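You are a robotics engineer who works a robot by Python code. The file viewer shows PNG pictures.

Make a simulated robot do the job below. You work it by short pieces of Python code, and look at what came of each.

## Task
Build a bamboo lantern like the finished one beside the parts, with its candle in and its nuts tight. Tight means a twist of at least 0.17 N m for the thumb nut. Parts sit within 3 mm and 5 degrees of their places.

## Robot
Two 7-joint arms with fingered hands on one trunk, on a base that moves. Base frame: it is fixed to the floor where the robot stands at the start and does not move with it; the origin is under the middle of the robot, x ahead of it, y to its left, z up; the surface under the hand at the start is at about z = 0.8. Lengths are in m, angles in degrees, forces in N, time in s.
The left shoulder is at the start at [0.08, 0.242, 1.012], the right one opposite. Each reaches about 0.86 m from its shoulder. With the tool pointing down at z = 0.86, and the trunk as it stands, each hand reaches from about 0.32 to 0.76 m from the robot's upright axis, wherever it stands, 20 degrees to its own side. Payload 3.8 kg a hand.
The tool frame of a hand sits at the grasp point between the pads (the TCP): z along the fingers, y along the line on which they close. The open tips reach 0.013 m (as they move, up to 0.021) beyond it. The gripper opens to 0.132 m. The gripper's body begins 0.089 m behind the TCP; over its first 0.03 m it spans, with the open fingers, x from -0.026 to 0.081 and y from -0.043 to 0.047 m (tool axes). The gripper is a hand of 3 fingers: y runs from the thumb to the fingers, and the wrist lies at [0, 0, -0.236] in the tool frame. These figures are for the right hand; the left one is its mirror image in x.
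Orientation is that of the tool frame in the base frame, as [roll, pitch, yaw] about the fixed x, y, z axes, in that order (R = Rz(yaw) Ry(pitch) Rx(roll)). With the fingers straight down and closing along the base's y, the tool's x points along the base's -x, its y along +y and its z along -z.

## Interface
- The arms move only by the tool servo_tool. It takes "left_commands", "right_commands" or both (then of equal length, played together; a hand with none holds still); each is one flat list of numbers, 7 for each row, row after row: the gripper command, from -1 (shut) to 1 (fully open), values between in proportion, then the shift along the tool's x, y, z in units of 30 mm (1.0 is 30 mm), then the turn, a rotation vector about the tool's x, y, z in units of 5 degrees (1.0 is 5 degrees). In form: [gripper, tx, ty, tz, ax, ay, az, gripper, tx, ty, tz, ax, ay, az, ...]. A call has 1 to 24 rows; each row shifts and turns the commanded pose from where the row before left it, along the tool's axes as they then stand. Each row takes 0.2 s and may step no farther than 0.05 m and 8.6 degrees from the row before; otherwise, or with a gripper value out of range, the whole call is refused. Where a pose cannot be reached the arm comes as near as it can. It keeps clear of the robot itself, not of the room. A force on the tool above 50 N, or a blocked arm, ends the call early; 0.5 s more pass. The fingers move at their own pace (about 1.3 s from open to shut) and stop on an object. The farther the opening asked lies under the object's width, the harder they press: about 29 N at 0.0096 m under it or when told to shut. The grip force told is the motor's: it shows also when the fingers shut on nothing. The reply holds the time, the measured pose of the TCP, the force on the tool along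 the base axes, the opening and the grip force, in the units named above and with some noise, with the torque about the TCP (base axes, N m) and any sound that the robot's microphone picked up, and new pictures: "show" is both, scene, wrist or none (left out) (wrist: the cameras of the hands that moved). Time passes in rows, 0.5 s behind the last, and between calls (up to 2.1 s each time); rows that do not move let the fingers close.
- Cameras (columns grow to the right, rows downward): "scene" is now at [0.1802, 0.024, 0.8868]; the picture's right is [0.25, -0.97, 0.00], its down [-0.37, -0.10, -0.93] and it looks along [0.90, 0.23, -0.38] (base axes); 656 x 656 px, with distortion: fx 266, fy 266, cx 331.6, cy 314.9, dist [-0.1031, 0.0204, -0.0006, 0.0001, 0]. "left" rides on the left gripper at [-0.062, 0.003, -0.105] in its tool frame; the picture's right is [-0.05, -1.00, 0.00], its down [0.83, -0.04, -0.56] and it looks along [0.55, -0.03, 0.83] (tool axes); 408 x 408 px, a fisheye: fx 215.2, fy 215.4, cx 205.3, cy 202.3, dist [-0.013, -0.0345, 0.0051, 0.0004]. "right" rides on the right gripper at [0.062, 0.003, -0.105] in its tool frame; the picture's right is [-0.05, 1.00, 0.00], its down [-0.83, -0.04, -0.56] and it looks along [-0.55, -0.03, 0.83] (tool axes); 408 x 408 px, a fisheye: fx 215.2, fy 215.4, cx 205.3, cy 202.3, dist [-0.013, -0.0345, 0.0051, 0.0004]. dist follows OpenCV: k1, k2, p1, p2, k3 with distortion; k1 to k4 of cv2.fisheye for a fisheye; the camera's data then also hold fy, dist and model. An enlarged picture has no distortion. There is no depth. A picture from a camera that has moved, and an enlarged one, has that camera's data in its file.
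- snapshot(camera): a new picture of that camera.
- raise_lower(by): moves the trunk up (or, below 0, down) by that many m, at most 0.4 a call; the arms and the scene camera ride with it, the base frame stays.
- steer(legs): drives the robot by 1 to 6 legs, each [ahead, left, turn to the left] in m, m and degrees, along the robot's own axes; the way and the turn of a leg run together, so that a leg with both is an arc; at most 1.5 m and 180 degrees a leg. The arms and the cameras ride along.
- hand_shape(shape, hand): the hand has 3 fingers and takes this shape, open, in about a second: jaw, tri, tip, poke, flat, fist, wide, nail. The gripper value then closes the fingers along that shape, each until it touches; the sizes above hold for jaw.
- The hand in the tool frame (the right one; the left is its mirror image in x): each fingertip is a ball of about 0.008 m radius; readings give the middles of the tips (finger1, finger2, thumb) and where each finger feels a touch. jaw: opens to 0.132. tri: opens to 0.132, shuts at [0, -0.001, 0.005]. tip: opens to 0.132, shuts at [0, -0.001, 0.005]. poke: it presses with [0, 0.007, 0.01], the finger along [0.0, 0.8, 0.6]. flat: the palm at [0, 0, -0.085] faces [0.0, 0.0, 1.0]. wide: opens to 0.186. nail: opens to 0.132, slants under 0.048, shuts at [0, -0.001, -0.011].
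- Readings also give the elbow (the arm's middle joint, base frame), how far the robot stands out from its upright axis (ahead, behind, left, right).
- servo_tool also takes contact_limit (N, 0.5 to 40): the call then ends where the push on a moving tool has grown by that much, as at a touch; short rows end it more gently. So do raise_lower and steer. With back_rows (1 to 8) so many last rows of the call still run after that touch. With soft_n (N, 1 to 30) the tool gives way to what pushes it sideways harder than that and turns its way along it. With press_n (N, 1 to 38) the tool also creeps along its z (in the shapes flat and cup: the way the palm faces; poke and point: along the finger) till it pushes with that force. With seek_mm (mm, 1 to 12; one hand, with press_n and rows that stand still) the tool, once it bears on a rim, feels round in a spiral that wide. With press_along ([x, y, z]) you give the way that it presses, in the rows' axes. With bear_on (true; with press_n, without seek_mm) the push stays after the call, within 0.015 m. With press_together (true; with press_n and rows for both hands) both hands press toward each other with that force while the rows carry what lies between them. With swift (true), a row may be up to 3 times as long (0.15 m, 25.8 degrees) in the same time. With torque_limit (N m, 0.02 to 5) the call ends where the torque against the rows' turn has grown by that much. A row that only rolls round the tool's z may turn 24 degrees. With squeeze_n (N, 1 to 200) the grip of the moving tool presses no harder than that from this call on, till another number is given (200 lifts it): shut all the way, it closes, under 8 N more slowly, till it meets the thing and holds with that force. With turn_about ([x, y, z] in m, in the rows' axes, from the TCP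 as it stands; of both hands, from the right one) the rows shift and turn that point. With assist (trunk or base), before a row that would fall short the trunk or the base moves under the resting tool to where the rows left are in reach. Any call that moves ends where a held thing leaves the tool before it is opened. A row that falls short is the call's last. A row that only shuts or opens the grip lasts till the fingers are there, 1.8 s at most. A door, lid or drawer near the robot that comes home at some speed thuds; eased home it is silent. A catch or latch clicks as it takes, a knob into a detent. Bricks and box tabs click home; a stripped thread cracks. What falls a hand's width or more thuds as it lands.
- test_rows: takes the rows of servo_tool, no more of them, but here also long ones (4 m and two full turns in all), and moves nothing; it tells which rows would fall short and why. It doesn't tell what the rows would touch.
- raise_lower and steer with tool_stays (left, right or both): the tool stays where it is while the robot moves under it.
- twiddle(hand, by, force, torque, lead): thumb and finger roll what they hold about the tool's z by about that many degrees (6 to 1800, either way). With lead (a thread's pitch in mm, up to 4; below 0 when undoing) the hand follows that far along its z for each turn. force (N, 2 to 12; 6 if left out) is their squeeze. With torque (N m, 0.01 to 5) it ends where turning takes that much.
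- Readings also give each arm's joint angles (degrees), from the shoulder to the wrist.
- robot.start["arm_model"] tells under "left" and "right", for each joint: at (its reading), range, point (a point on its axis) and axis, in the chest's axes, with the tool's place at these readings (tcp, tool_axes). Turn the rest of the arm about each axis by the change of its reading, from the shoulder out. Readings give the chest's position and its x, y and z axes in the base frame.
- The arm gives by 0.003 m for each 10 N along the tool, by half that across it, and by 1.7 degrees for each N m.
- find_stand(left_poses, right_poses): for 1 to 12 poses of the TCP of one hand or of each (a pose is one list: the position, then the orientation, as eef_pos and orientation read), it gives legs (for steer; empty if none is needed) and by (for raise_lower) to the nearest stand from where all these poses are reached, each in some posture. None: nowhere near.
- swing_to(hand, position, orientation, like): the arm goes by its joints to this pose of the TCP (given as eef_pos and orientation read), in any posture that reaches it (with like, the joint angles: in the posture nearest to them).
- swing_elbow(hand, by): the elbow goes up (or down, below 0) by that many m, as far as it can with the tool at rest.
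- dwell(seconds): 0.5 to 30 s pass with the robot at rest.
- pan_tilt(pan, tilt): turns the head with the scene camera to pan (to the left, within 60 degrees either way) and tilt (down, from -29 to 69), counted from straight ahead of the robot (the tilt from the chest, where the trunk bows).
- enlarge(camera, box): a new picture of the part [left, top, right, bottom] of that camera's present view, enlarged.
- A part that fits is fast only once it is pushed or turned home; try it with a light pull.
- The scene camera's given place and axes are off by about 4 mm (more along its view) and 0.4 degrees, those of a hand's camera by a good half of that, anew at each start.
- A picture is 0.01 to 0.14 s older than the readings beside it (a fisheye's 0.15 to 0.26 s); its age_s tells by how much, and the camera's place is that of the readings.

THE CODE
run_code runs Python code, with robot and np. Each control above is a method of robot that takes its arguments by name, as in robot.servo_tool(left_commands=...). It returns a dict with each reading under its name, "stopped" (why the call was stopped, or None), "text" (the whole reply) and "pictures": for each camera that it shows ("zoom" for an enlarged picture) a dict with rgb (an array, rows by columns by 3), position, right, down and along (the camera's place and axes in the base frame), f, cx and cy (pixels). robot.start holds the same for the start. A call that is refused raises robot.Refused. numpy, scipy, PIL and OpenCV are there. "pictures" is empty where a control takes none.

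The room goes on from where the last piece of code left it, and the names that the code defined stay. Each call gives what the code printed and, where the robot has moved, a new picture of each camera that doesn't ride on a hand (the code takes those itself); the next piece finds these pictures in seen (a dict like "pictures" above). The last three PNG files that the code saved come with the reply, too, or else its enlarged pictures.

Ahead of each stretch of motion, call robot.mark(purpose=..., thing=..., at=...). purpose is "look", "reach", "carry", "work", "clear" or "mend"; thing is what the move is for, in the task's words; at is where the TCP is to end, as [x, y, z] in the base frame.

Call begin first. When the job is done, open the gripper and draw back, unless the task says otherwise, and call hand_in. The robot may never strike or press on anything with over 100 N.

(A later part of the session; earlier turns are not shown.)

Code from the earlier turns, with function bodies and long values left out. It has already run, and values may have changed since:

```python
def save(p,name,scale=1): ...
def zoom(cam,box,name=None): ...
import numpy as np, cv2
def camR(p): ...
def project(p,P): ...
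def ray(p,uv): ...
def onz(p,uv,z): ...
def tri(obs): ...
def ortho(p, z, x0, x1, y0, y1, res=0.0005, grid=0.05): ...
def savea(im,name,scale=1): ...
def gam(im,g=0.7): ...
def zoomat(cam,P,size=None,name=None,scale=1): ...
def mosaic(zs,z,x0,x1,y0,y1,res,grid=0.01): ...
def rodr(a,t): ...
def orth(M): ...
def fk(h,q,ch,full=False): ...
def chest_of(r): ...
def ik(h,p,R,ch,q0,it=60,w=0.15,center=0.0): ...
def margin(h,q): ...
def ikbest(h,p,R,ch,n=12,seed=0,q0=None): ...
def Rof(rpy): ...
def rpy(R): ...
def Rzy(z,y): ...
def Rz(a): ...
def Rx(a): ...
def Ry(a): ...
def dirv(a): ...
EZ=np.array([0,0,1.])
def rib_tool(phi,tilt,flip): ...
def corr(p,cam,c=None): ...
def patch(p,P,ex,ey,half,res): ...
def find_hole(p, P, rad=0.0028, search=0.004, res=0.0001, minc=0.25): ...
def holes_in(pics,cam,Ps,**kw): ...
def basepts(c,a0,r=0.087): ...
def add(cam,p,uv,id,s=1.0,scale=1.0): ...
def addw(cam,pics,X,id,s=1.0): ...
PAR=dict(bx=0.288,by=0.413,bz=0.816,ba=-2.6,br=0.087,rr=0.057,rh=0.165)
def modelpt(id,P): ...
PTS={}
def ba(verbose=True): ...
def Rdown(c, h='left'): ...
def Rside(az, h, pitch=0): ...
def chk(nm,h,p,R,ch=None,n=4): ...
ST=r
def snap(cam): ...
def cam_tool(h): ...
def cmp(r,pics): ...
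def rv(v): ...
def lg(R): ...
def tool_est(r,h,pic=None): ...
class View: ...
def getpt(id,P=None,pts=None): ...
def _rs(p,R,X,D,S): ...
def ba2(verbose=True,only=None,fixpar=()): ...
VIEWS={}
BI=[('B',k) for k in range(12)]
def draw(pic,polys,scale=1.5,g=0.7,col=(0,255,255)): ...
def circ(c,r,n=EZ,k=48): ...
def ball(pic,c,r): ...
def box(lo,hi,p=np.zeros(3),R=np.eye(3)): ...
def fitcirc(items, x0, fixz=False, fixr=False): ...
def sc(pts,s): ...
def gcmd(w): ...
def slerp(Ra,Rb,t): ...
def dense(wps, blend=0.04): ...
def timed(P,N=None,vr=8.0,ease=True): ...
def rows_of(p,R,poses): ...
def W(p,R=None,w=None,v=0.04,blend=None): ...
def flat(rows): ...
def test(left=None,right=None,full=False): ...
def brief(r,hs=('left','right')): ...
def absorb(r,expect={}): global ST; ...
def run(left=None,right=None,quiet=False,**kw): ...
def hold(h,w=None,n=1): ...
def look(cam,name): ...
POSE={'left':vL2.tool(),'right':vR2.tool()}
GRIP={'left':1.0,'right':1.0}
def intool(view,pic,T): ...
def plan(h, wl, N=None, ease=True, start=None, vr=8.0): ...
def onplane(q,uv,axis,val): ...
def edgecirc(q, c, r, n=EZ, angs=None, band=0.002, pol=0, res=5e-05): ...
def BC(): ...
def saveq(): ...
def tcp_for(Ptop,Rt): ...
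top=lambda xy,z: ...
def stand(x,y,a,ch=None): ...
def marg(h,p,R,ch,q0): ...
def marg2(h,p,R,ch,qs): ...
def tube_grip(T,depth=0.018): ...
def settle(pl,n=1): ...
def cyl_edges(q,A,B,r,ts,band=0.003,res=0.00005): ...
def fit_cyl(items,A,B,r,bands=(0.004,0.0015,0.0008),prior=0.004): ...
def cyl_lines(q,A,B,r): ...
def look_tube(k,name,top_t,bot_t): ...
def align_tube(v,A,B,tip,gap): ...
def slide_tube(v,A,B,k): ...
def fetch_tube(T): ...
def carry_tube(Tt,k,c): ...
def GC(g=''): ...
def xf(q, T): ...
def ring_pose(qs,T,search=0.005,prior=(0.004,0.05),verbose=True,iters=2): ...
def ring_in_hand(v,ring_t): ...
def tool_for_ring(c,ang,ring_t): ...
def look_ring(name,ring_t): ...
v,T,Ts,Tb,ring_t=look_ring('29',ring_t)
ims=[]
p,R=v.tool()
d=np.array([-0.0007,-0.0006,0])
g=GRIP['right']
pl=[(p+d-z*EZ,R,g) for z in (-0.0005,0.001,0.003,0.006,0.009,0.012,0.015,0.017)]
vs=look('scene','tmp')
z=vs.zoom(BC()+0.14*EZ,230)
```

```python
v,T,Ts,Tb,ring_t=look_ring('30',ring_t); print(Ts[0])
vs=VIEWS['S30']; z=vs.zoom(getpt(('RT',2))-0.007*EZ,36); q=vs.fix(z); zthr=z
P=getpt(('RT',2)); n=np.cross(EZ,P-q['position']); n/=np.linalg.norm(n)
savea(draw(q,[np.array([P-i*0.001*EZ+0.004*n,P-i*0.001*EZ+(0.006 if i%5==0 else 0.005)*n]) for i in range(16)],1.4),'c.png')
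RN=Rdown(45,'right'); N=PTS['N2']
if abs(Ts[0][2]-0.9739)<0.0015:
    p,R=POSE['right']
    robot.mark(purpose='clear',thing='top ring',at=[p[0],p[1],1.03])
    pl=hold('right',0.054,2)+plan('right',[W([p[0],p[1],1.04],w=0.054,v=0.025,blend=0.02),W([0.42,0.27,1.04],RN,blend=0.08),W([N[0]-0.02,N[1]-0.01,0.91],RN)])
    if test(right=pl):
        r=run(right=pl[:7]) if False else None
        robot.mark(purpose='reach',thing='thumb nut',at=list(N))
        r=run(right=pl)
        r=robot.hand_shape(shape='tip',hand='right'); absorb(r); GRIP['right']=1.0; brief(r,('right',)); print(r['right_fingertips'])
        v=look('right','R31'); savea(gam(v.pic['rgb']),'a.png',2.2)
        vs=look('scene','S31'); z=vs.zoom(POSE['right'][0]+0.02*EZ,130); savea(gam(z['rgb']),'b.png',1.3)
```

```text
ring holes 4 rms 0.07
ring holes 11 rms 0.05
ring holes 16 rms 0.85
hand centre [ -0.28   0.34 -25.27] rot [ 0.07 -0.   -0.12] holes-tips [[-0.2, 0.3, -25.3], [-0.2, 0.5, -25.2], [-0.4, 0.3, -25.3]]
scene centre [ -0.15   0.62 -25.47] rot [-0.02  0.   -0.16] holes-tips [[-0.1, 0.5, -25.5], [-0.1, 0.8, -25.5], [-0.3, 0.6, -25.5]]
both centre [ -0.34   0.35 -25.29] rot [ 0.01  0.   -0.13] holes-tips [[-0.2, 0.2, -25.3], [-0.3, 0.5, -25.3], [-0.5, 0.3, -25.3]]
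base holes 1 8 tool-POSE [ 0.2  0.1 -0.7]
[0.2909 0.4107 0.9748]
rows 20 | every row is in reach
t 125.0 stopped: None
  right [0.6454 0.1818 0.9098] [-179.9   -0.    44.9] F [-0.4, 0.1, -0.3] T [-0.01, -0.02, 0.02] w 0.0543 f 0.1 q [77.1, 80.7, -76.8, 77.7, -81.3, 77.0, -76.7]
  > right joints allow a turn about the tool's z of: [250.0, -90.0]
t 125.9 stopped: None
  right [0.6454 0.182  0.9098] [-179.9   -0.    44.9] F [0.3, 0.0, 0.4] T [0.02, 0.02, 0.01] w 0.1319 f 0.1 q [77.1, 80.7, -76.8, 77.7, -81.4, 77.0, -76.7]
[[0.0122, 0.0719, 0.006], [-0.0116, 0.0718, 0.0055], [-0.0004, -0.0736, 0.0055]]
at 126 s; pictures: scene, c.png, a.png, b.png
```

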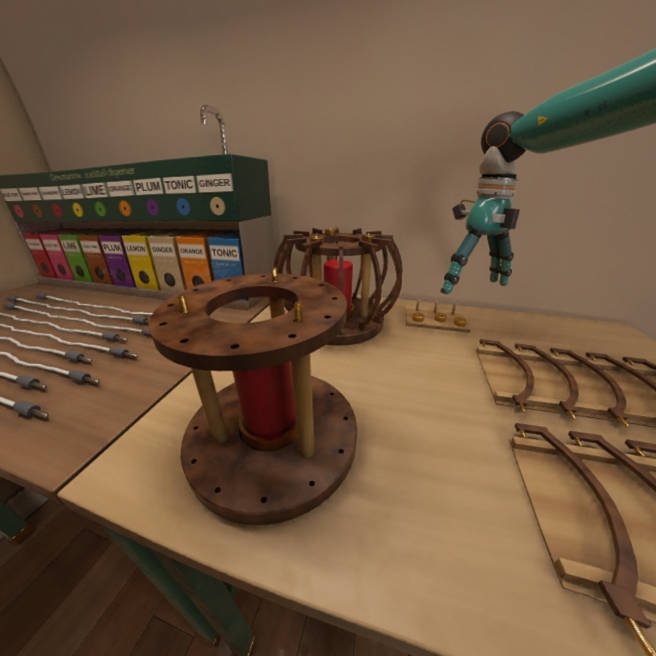

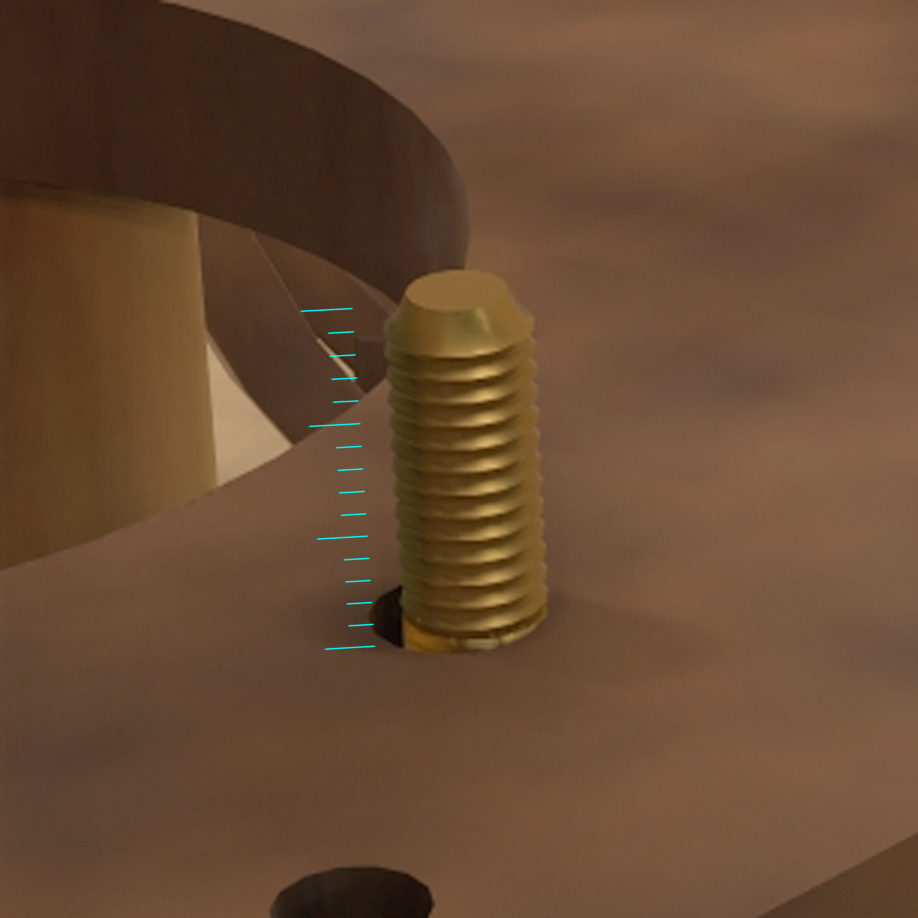

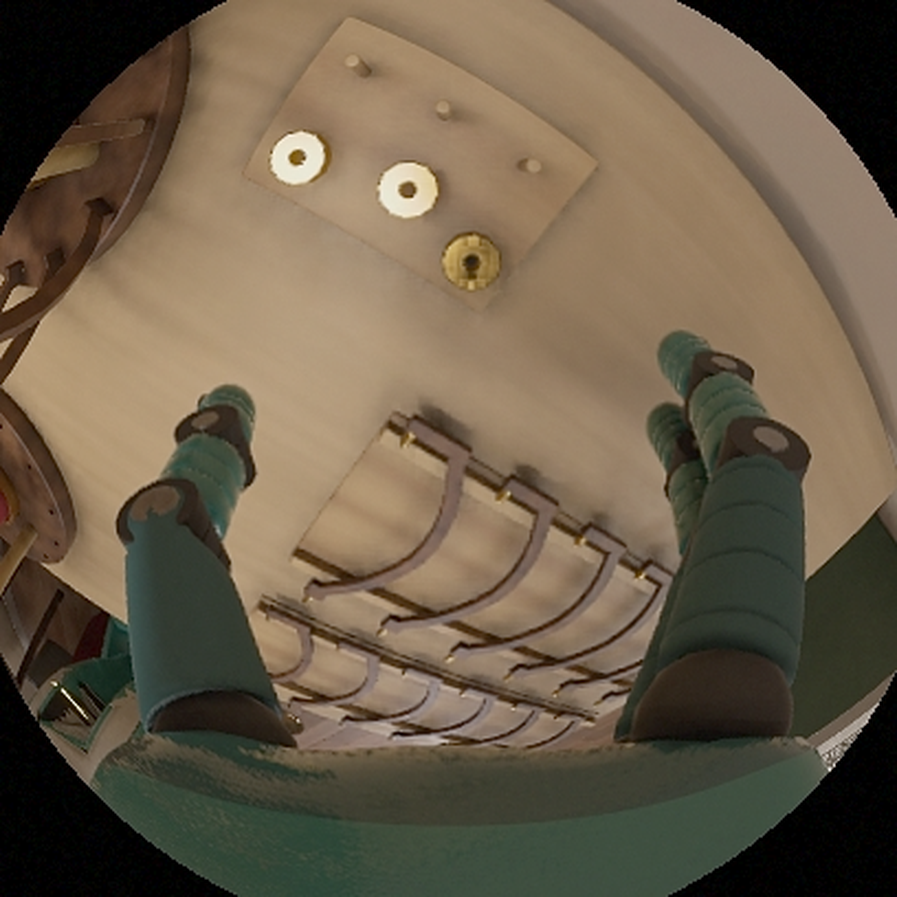

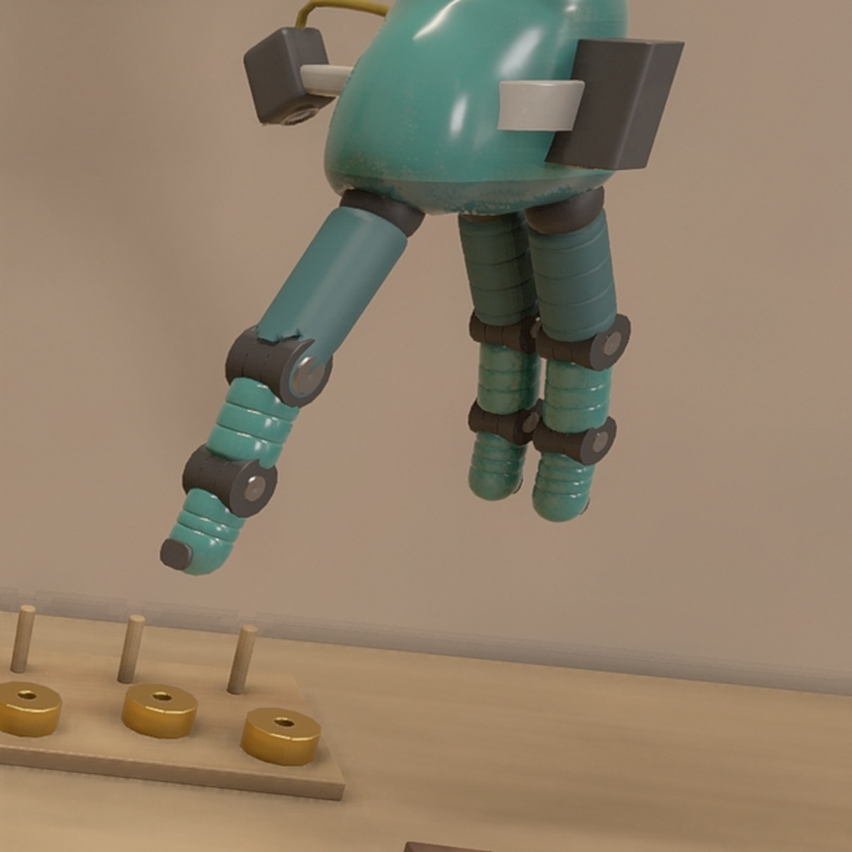

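```python
vR31=v; vR31.loose=1.0
z=vR31.zoom(PTS['N1'],130); zN31=z
N=PTS['N2']
pl=settle(plan('right',[W([N[0],N[1],0.875],RN,w=0.038,v=0.02),W([N[0],N[1],0.84],v=0.015)]),3)
r=run(right=pl); print(r['right_fingertips'])
v=look('right','R32'); z=v.zoom(N,170); zN32=z; q=v.fix(z); p,R=v.tool()
savea(draw(q,[PTS[k] for k in ('N0','N1','N2')]+[circ(N,0.012)]+[ball(q,p+R@np.array(t),0.007) for t in ST['right_fingertips']],2.4),'a.png')
savea(draw(vR31.fix(zN31),[PTS[k] for k in ('N0','N1','N2')],2.4),'c.png')
vs=look('scene','S32'); z=vs.zoom(N+0.02*EZ,80); savea(gam(z['rgb']),'b.png',1.3)
```

```text
t 128.3 stopped: None
  right [0.6656 0.1902 0.8406] [180.   -0.1  44.9] F [0.1, -0.3, 1.0] T [0.03, -0.01, -0.02] w 0.0367 f 0.0 q [72.7, 72.6, -79.6, 66.1, -81.5, 70.5, -82.0]
  > left_mean force: [0.02, 0.28, 0.15]
  > right_mean force: [-0.23, 0.04, -0.09]
  > right joints allow a turn about the tool's z of: [250.0, -90.0]
[[0.0119, 0.0257, 0.0052], [-0.0122, 0.0254, 0.0053], [-0.0002, -0.0272, 0.0033]]
at 128 s; pictures: scene, a.png, c.png, b.png
```

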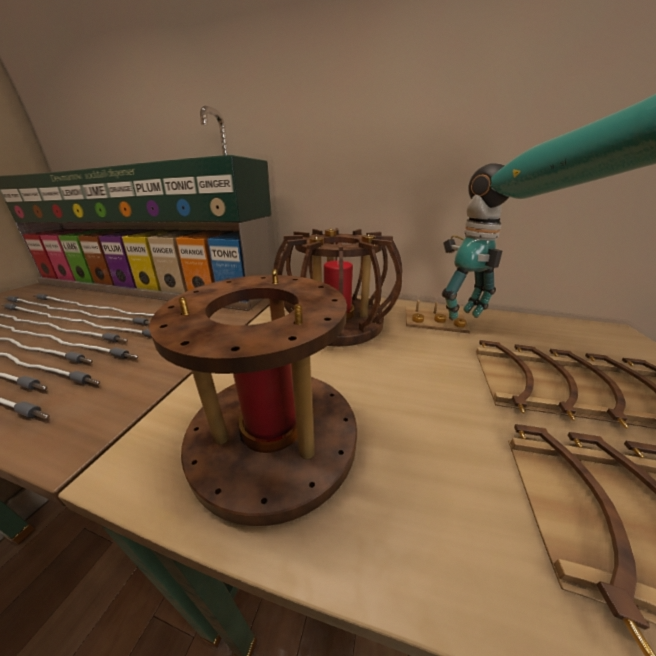

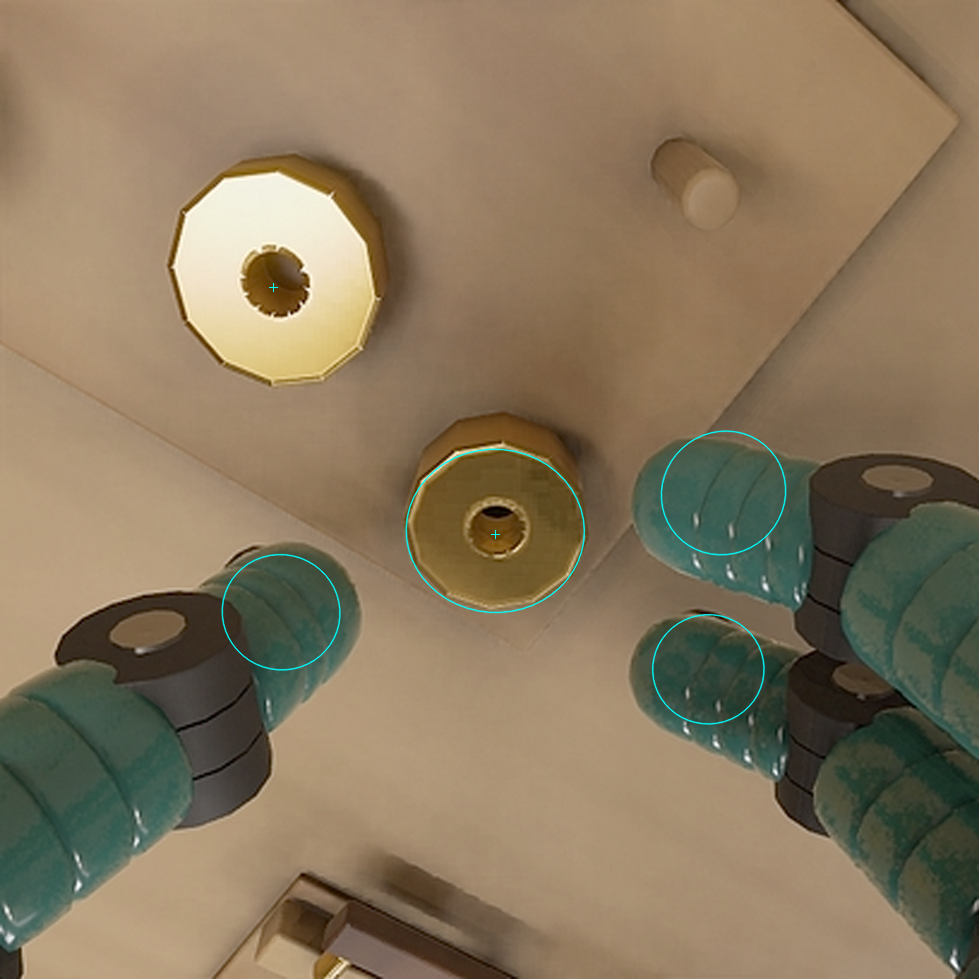

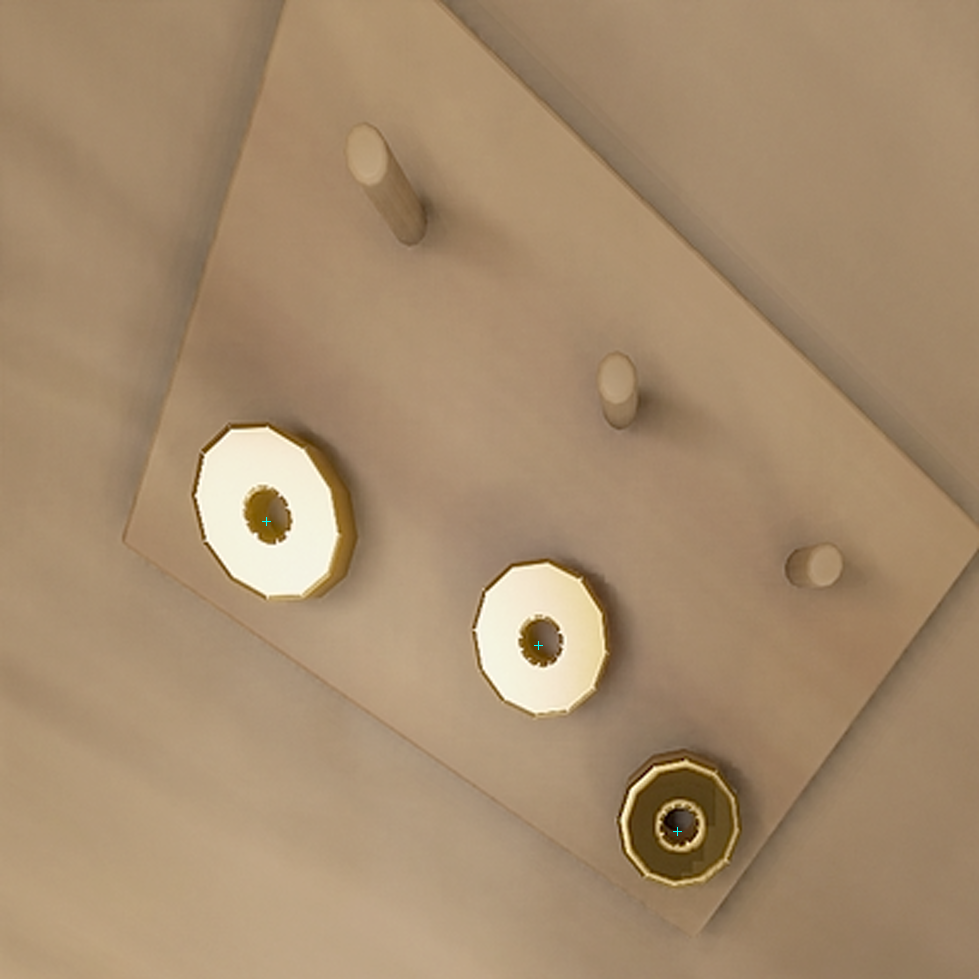

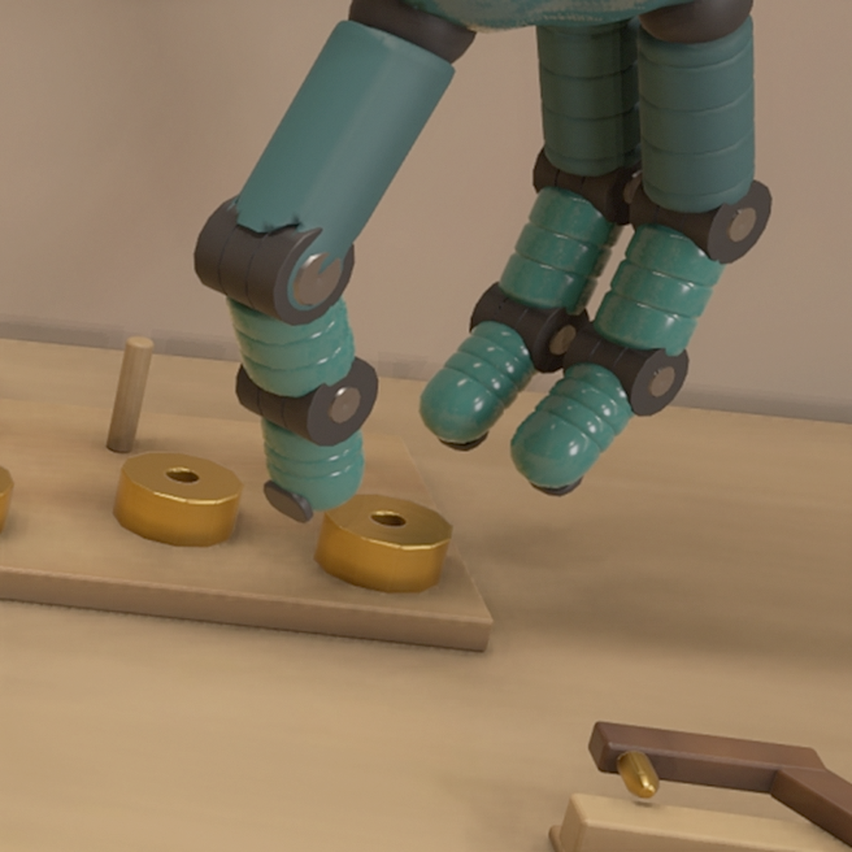

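```python
vR32=v
for k,uv in {'N0':(268,514),'N1':(541,640),'N2':(680,824)}.items(): vR31.add(zN31,uv,k,0.5,2.4)
for k,uv in {'N1':(275,281),'N2':(496,526)}.items(): vR32.add(zN32,uv,k,0.5,2.4)
for n in list(VIEWS):
    if n in('tmp','R17','R18','S17','S18','R20','S20','R23','S23','R27','R28','R29','R30','S27','S28','S29'): VIEWS[n].use=False
ba2(0); print({k:PTS[k] for k in ('N0','N1','N2')})
p,R=vR32.tool(); POSE['right']=(p,R); print(R.T@(PTS['N2']-p))
def grab_nut(N):
    pg=N-RN[:,1]*0.0018; g=GRIP['right']
    pl=[(np.array([pg[0],pg[1],z]),RN,g) for z in (0.834,0.829,0.825,0.823,0.821,0.8195) if z<POSE['right'][0][2]]
    r=run(right=pl,contact_limit=2.5)
    p,R=POSE['right']
    r=run(right=[(p+0.0005*EZ,R,-1.0),(p+0.0005*EZ,R,-1.0)],squeeze_n=8); print(r['right_fingertips'])
    v=look('right','tmp'); z=v.zoom(N,110); savea(gam(z['rgb']),'a.png',2)
    vs=look('scene','tmp2'); z=vs.zoom(N,50); savea(gam(z['rgb']),'b.png',1.2)
    return v
v=grab_nut(PTS['N2'])
```

```text
{'N0': array([0.6554, 0.2774, 0.8196]), 'N1': array([0.6722, 0.2315, 0.8196]), 'N2': array([0.6661, 0.191 , 0.8194])}
[ 0.0014 -0.001   0.022 ]
t 130.1 stopped: stopped in row 6 (right hand): the force on the tool changed by as much as was asked; the commanded pose now lies on the row's line, as far along as the tool got
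  right [0.6639 0.1932 0.8228] [-179.9    0.2   45.2] F [-0.1, -0.7, 1.0] T [0.02, -0.02, 0.03] w 0.038 f 0.0 q [71.4, 70.3, -79.8, 63.8, -81.7, 69.3, -82.9]
  > right_touch: [[0.0127, 0.0262, 0.0133], -, -]
  > right joints allow a turn about the tool's z of: [250.0, -90.0]
  > stopped in row 6 (right hand): the force on the tool changed by as much as was asked; the commanded pose now lies on the row's line, as far along as the tool got
t 131.0 stopped: None
  right [0.6641 0.1931 0.8232] [-179.9    0.2   45.1] F [-0.8, -0.7, 1.5] T [-0.01, 0.0, 0.01] w 0.0186 f 0.1 q [71.4, 70.3, -79.8, 63.7, -81.7, 69.3, -82.9]
  > right_touch: [[0.0136, 0.0135, 0.0108], [-0.0062, 0.0197, 0.015], [0.0009, -0.0164, 0.0116]]
  > right joints allow a turn about the tool's z of: [260.0, -90.0]
[[0.0128, 0.0183, 0.0051], [-0.0117, 0.021, 0.0057], [-0.0005, -0.0182, 0.0044]]
at 131 s; pictures: scene, a.png, b.png
```

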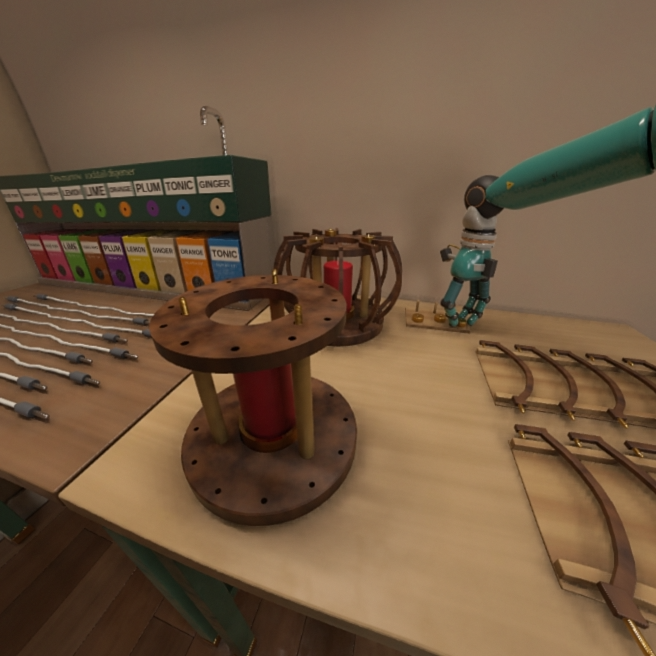

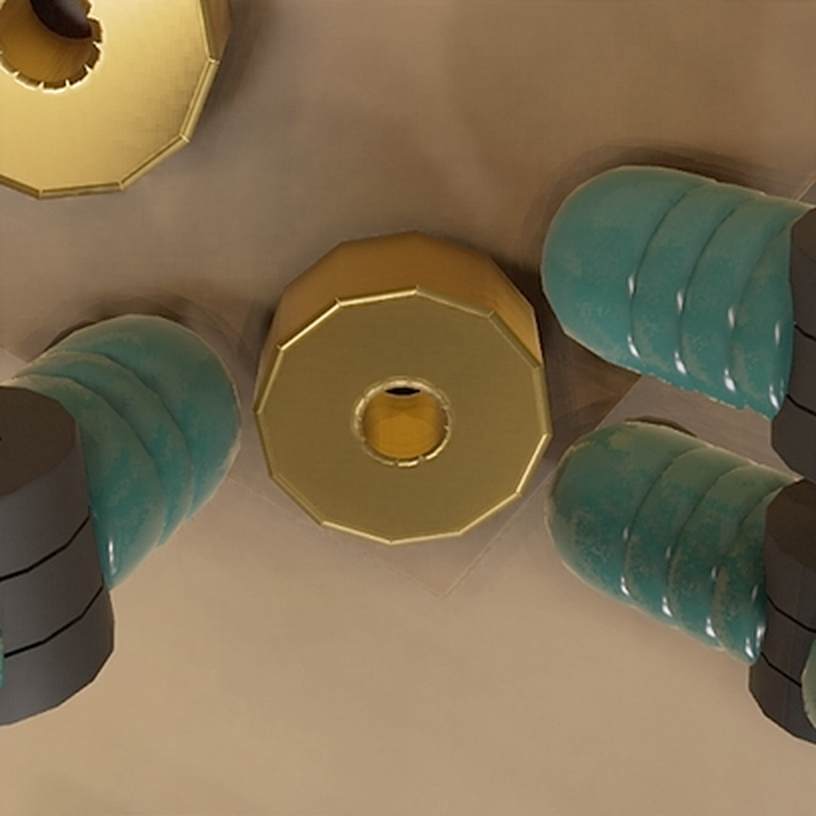

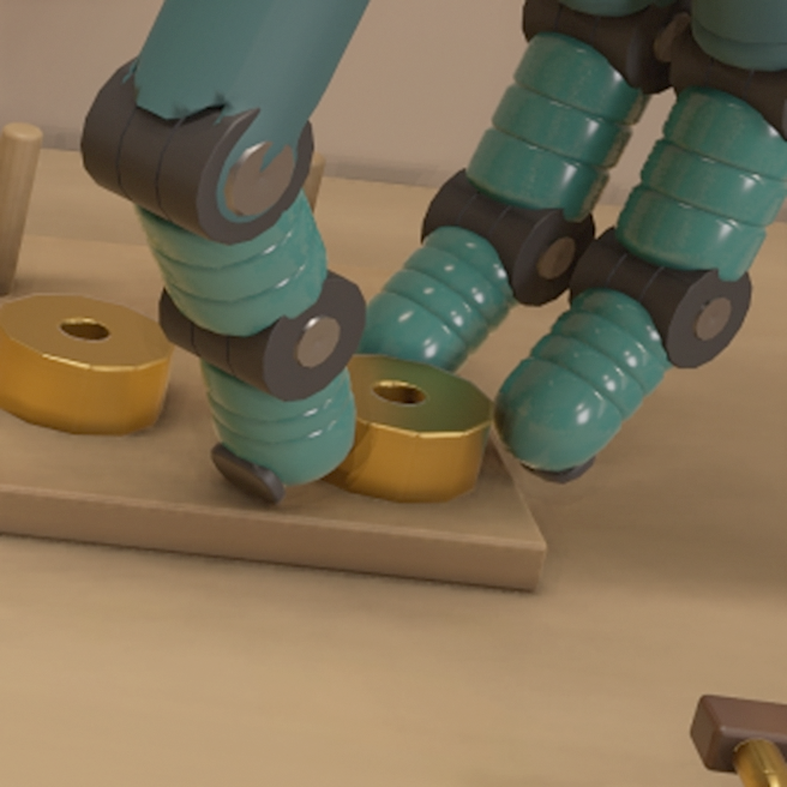

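```python
p,R=POSE['right']
r=run(right=[(p+0.001*EZ,R,-1.0)]*4,squeeze_n=8); print(r['right_fingertips'])
N=PTS['N2']
v=look('right','tmp'); z=v.zoom(N,110); savea(gam(z['rgb']),'a.png',2)
vs=look('scene','tmp2'); z=vs.zoom(N,50); savea(gam(z['rgb']),'b.png',1.2)
```

```text
t 131.9 stopped: None
  right [0.6643 0.1931 0.8244] [-179.9    0.2   45.2] F [-0.3, -0.4, -1.1] T [-0.01, 0.0, -0.04] w 0.0174 f 5.0 q [71.5, 70.5, -79.7, 63.9, -81.6, 69.4, -82.9]
  > left_mean force: [-0.24, -0.08, -0.2]
  > right_mean force: [-0.13, -0.09, -0.17]
  > right_touch: [[0.0079, 0.0098, 0.0045], [-0.0076, 0.0144, 0.0051], [-0.0011, -0.0088, 0.0044]]
  > right joints allow a turn about the tool's z of: [250.0, -90.0]
[[0.012, 0.0159, 0.0052], [-0.0121, 0.0187, 0.0052], [-0.0005, -0.0162, 0.0038]]
at 132 s; pictures: scene, a.png, b.png
```

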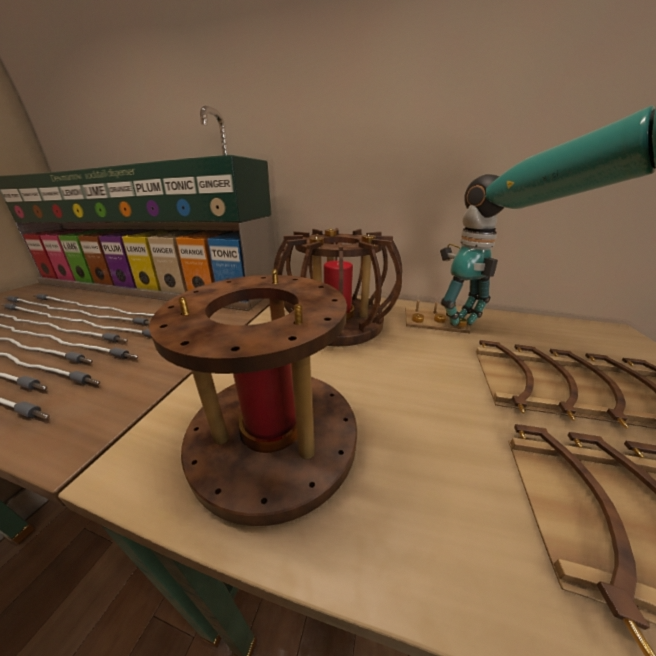

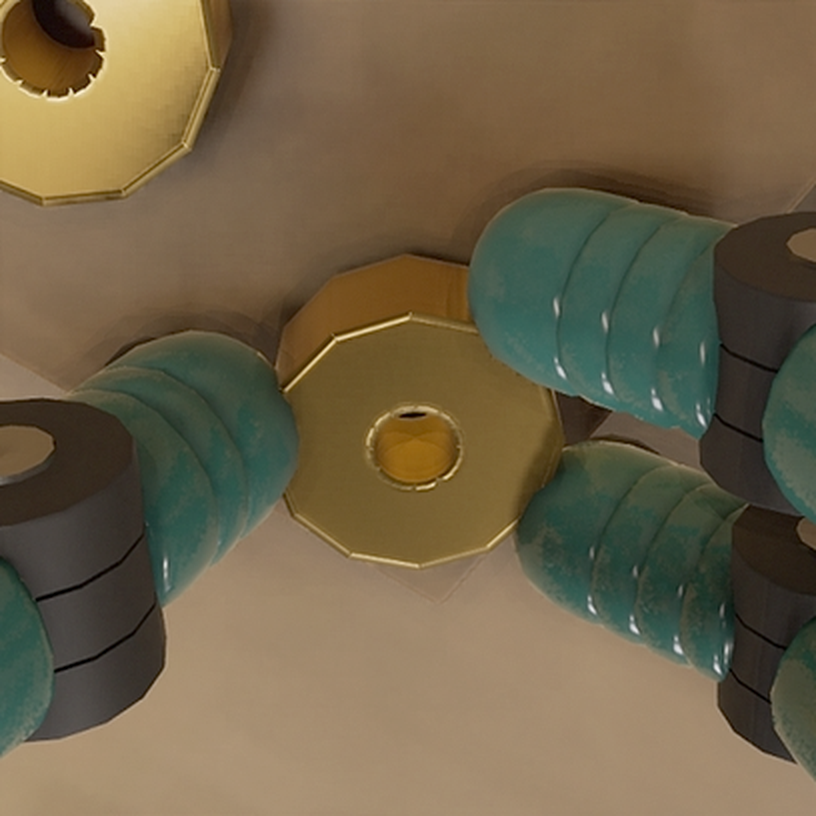

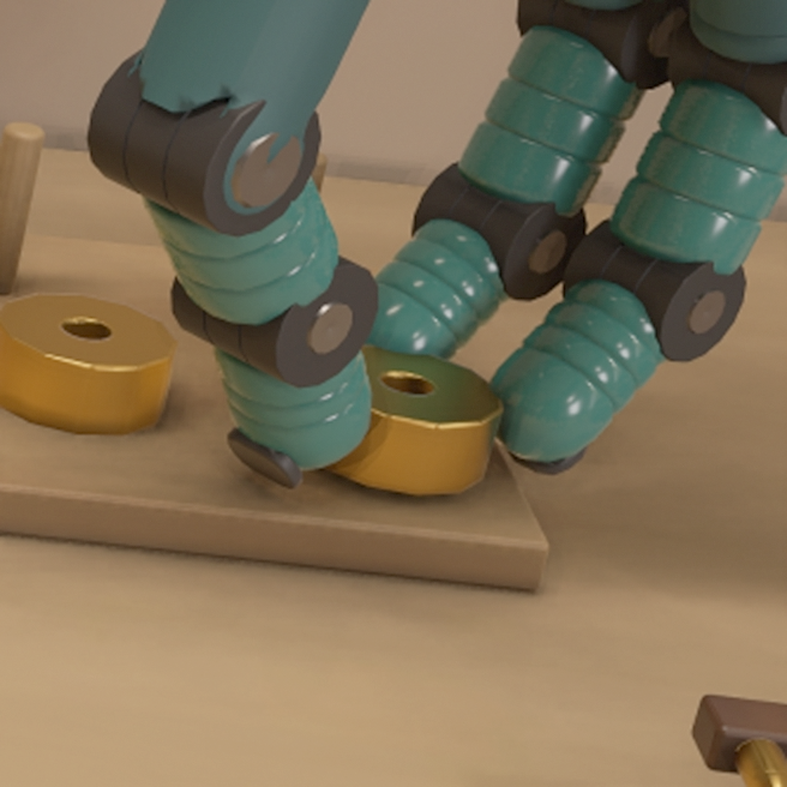

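```python
PAR['rh']=0.1665
for v_ in VIEWS.values(): v_.obs=[o for o in v_.obs if o[0][0]!='RT']
NH=0.0102; NR=0.012
def nut_carry(k,c,nut_t):
    p,R=POSE['right']; R2=Rdown(c,'right'); tip=getpt(('RT',k)); pe=tip+(0.006+NH)*EZ-R2@nut_t
    robot.mark(purpose='carry',thing='thumb nut',at=list(tip+0.012*EZ))
    r=run(right=plan('right',[W(p+0.024*EZ,v=0.01)]))
    if r['right_finger_force']<3 or r['right_gripper_width']<0.012: print('lost?'); return False
    p,R=POSE['right']
    pl=settle(plan('right',[W(p+[-0.02,0,0.04],v=0.035,blend=0.03),W([0.44,0.27,1.03],R2,blend=0.08),W(pe+0.02*EZ,blend=0.012),W(pe,v=0.012)]),3)
    if not test(right=pl): return False
    r=run(right=pl); return True
nut_t=np.array([0.0003,0.0022,0.0035])
PAR.update(gx1=0.2909,gy1=0.4107,gz1=0.9748,ga1=PAR['ba']-0.1)
G1=[('G',k,'1') for k in range(12)]
def look_top(name):
    v=look('right','R'+name); v.loose=1.5; zs=[v.zoom(GC('1')+0.07*dirv(a),80) for a in range(0,360,60)]; n1=v.holes(G1,search=0.005)
    vs=look('scene','S'+name); zs=[vs.zoom(BC()+0.07*dirv(a)) for a in (120,180,240,300)]+[vs.zoom(GC('1')+0.06*dirv(a)) for a in (0,90,180,240,300)]; n2=vs.holes(BI); n3=vs.holes(G1,sig=0.8)
    ba2(0); print('holes',n1,n2,n3,'tool-POSE',((v.tool()[0]-POSE['right'][0])*1000).round(1),{k:round(PAR[k],4) for k in ('bx','by','bz','ba','gx1','gy1','gz1','ga1')})
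    return v,vs
if nut_carry(0,40,nut_t):
    v,vs=look_top('33'); p,R=v.tool(); X=p+R@nut_t; tip=getpt(('RT',0))
    zh=v.zoom(X,70); zs=vs.zoom(X-0.01*EZ,60)
    savea(np.hstack([draw(v.fix(zh),[circ(X,NR),X,tip],1.6)[:652],draw(vs.fix(zs),[circ(X,NR),circ(X-NH*EZ,NR),tip],1.0)[:652]]),'a.png',1.4)
```

```text
t 133.2 stopped: None
  right [0.6644 0.1935 0.8485] [-179.9    0.1   45.2] F [0.2, -0.2, 0.7] T [-0.01, -0.01, -0.02] w 0.0172 f 5.7 q [73.4, 72.3, -79.1, 65.8, -81.5, 71.9, -82.2]
  > right_touch: [[0.0084, 0.01, 0.005], [-0.0079, 0.0143, 0.0052], [-0.0013, -0.0084, 0.004]]
  > right joints allow a turn about the tool's z of: [250.0, -90.0]
rows 19 | every row is in reach
t 137.1 stopped: None
  right [0.3443 0.4235 1.0086] [180.    0.   40.1] F [0.1, -0.1, -0.3] T [0.0, 0.03, 0.02] w 0.0166 f 8.3 q [99.3, 49.5, -75.0, 99.1, -81.1, 89.1, -14.7]
  > left_mean force: [0.09, 0.04, -0.01]
  > right_mean force: [0.32, -0.1, -0.62]
  > right_touch: [[0.0083, 0.0096, 0.0047], [-0.0082, 0.014, 0.0049], [-0.0008, -0.0091, 0.0041]]
  > right joints allow a turn about the tool's z of: [190.0, -150.0]
holes 7 8 11 tool-POSE [ 0.1 -0.3 -0.9] {'bx': 0.2911, 'by': 0.4102, 'bz': 0.8226, 'ba': -2.8161, 'gx1': 0.2908, 'gy1': 0.4107, 'gz1': 0.9747, 'ga1': -2.9625}
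at 137 s; pictures: scene, a.png
```

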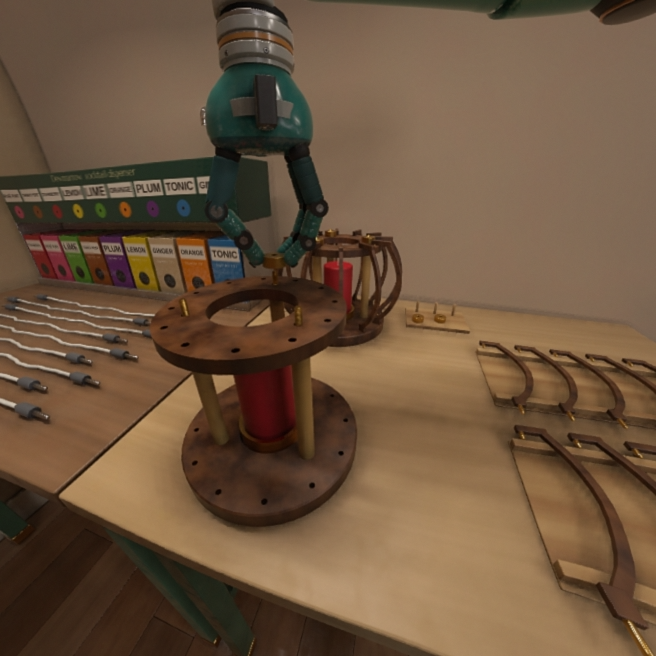

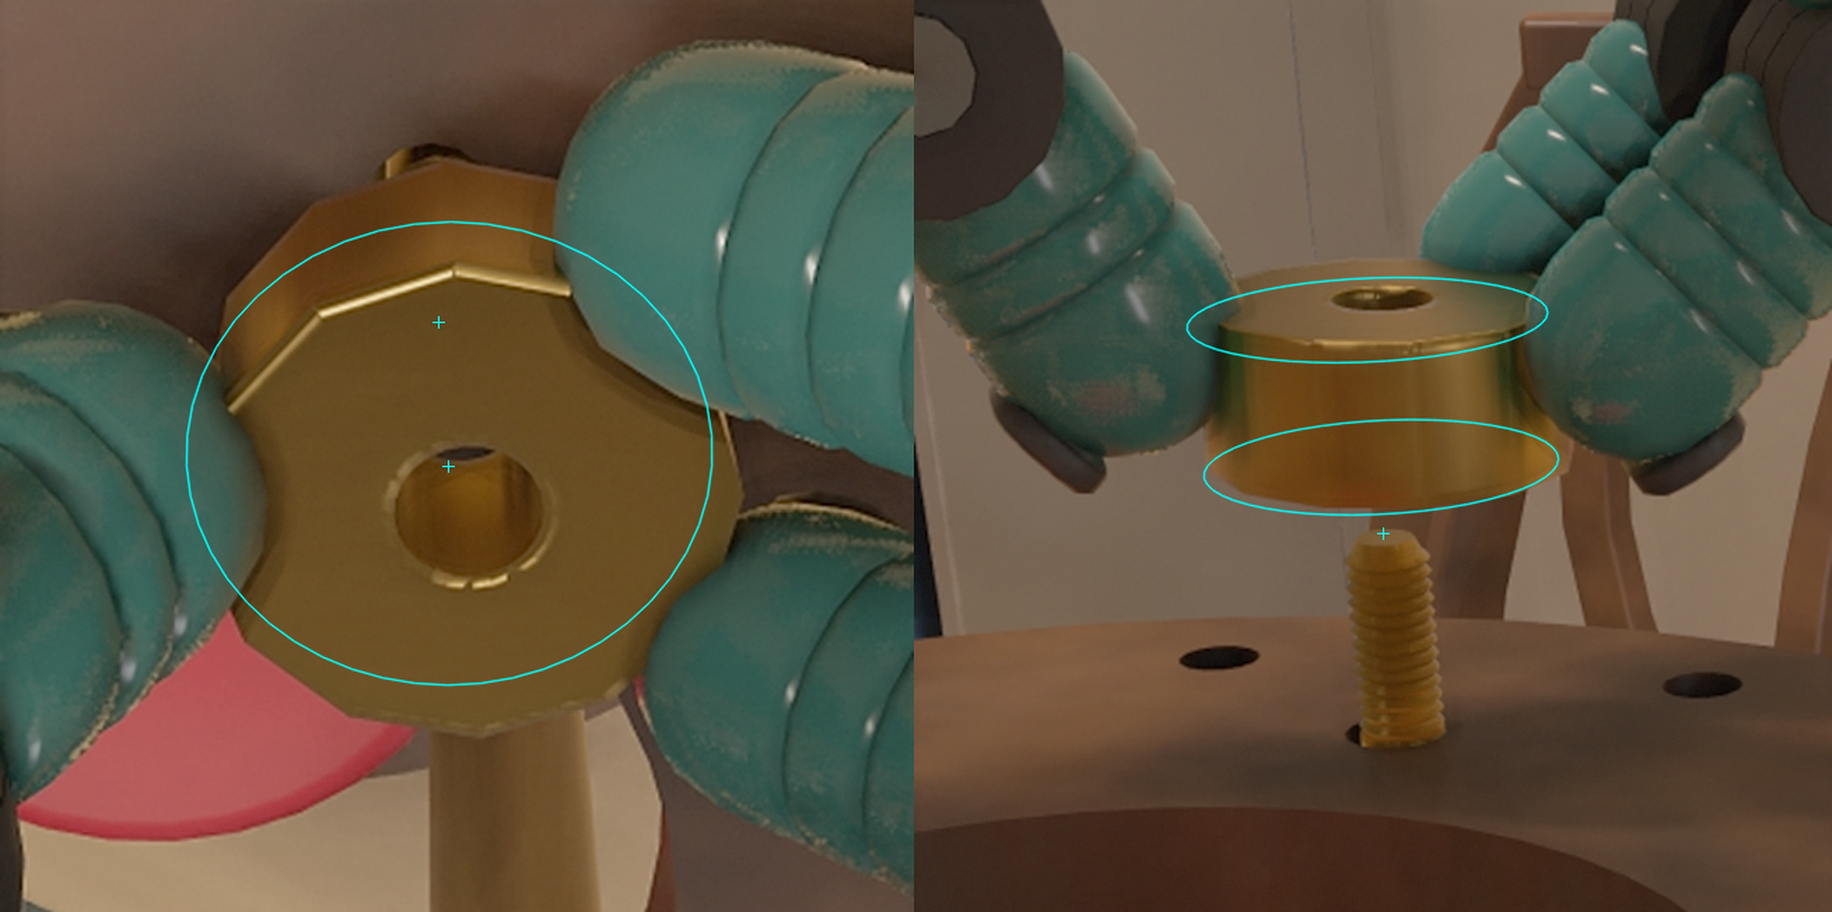

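```python
qh,qs=v.fix(zh),vs.fix(zs); W0=652
X,e=tri([(qh,sc((469,513),1.6*1.4)),(qs,sc((1382-653*1.4,298),1.4))]); print(X,e)
p,R=v.tool(); nut_t=R.T@(X-p); print('nut in tool',nut_t,'off mm',(X-tip)*1000)
dd=ray(qs,sc((1384-653*1.4,538),1.4)); tt=(tip-qs['position'])@dd; print('tip seen off',(qs['position']+dd*tt-tip)*1000)
POSE['right']=(p,R); d=(tip-X)*[1,1,0]; g=GRIP['right']; gap=X[2]-NH-tip[2]; print(gap)
r=run(right=settle([(p+d-(gap-0.002)*EZ,R,g)],2))
def nut_check(k,nut_t,name):
    v,vs=look_top(name); p,R=v.tool(); X=p+R@nut_t; tip=getpt(('RT',k))
    zh=v.zoom(X,70); zs=vs.zoom(X-0.01*EZ,60)
    savea(np.hstack([draw(v.fix(zh),[circ(X,NR),circ(X,0.0035),tip],1.6)[:652],draw(vs.fix(zs),[circ(X,NR),circ(X,0.0035),circ(X-NH*EZ,NR),tip],1.0)[:652]]),'a.png',1.4)
    print('nut-tip mm',((X-NH*EZ-tip)*1000).round(2)); return v,vs,X,zh,zs
v,vs,X,zh,zs=nut_check(0,nut_t,'34')
```

```text
[0.3454 0.4201 1.0058] [1.0992057970091625e-05, 1.0992057970157397e-05]
nut in tool [-0.0013  0.003   0.0018] off mm [-0.4043 -1.9504 16.7007]
tip seen off [-0.0455 -0.076  -0.2728]
0.006500749990918431
t 137.9 stopped: None
  right [0.3444 0.4254 1.0033] [180.    0.1  40.2] F [0.1, -0.3, -1.9] T [0.0, 0.0, 0.01] w 0.0166 f 7.9 q [98.9, 49.0, -75.2, 98.7, -81.5, 88.7, -14.7]
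  > left_mean force: [-0.32, -0.05, 0.26]
  > right_mean force: [0.15, -0.51, -0.66]
  > right_touch: [[0.0071, 0.0093, 0.0055], [-0.008, 0.0132, 0.0055], [-0.001, -0.0095, 0.0039]]
  > right joints allow a turn about the tool's z of: [190.0, -150.0]
holes 7 8 11 tool-POSE [-0.2  0.4 -0.9] {'bx': 0.2911, 'by': 0.4103, 'bz': 0.8226, 'ba': -2.8174, 'gx1': 0.2908, 'gy1': 0.4108, 'gz1': 0.9747, 'ga1': -2.968}
nut-tip mm [-0.6   0.64  1.19]
at 138 s; pictures: scene, a.png
```

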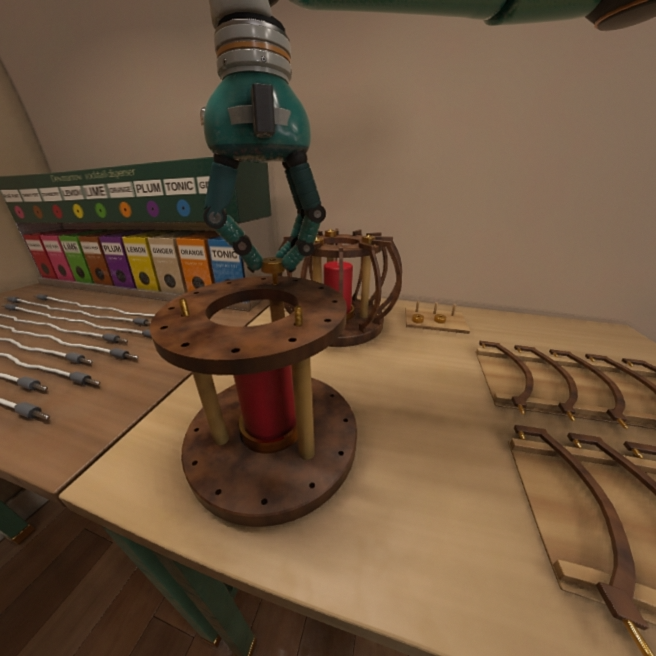

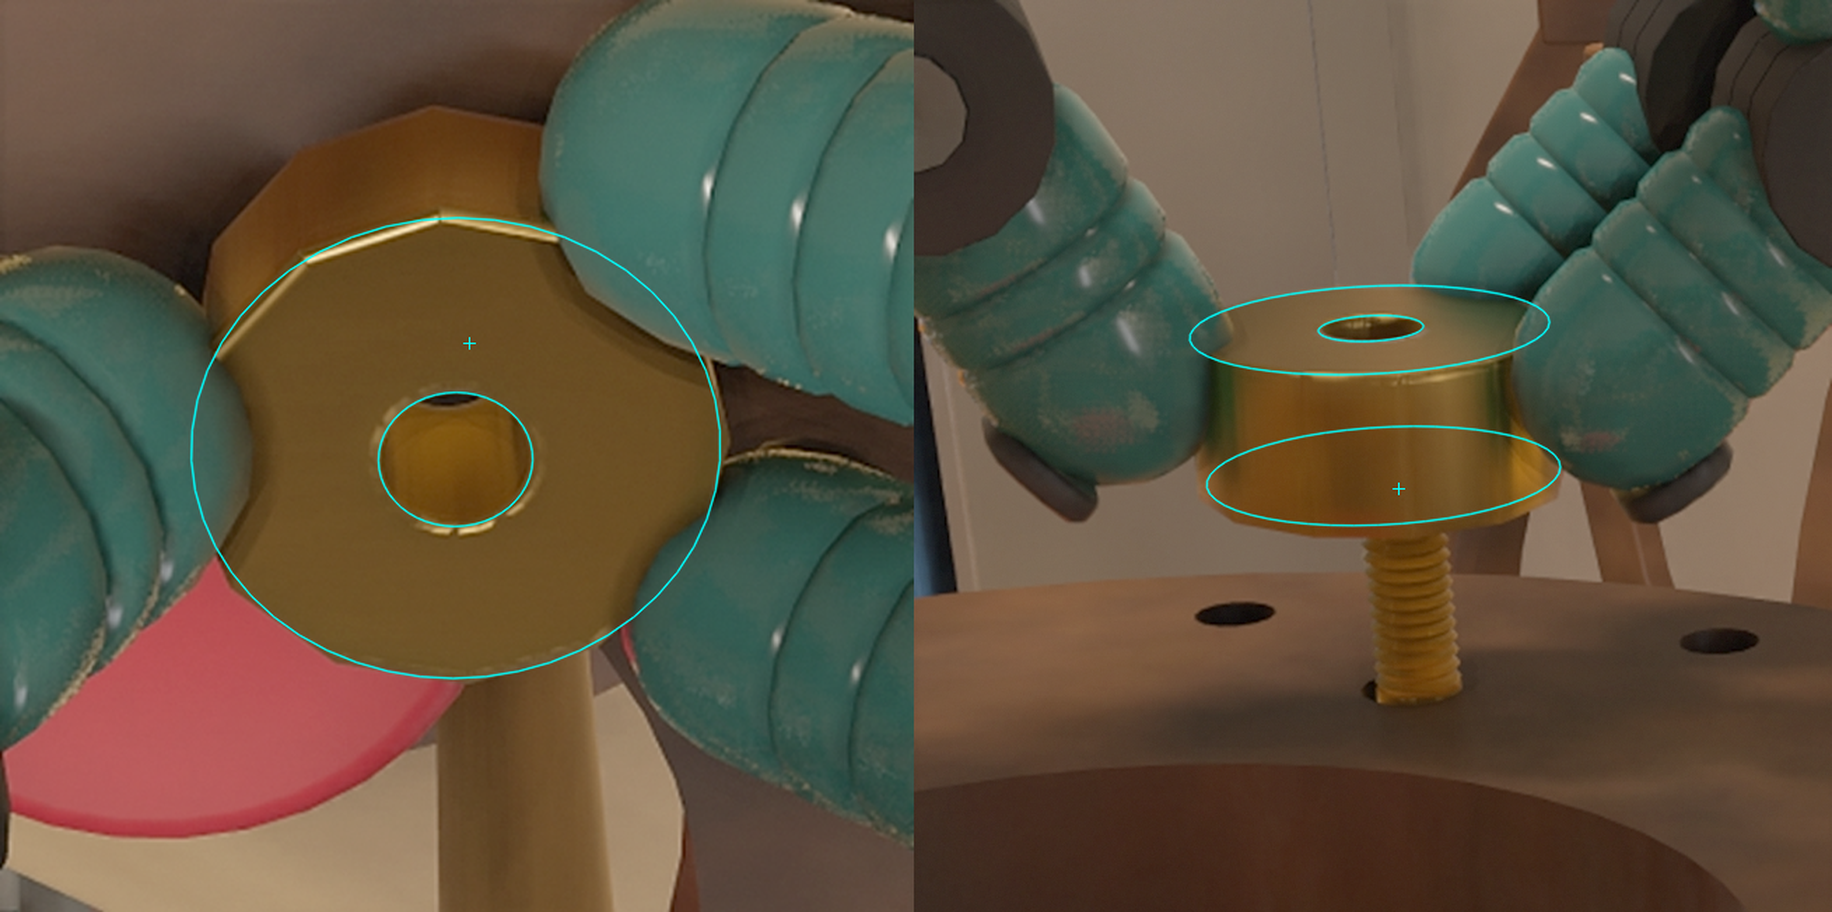

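```python
NH=0.011
p,R=v.tool(); POSE['right']=(p,R); d=(tip-X)*[1,1,0]; g=GRIP['right']
robot.mark(purpose='work',thing='thumb nut',at=list(p+d-0.015*EZ))
r=run(right=[(p+d-z*EZ,R,g) for z in (0.0,0.0015,0.003,0.0045,0.006,0.0075,0.009,0.0105)],contact_limit=2.5); print('down',p[2]-POSE['right'][0][2])
v,vs,X,zh,zs=nut_check(0,nut_t,'35')
```

```text
t 139.9 stopped: None
  right [0.345  0.4255 0.9923] [180.    0.   40.2] F [-0.6, 0.2, -1.2] T [0.01, -0.03, -0.01] w 0.0166 f 8.2 q [98.0, 48.9, -75.7, 98.9, -82.5, 87.9, -14.7]
  > right_touch: [[0.0082, 0.0096, 0.0061], [-0.0077, 0.0139, 0.0051], [-0.0009, -0.0088, 0.005]]
  > right joints allow a turn about the tool's z of: [190.0, -150.0]
down 0.010113883782435829
holes 5 8 9 tool-POSE [ 0.3 -0.3  0.9] {'bx': 0.2911, 'by': 0.4103, 'bz': 0.8226, 'ba': -2.8249, 'gx1': 0.2908, 'gy1': 0.4109, 'gz1': 0.9747, 'ga1': -2.985}
nut-tip mm [ 0.45 -0.08 -8.78]
at 140 s; pictures: scene, a.png
```

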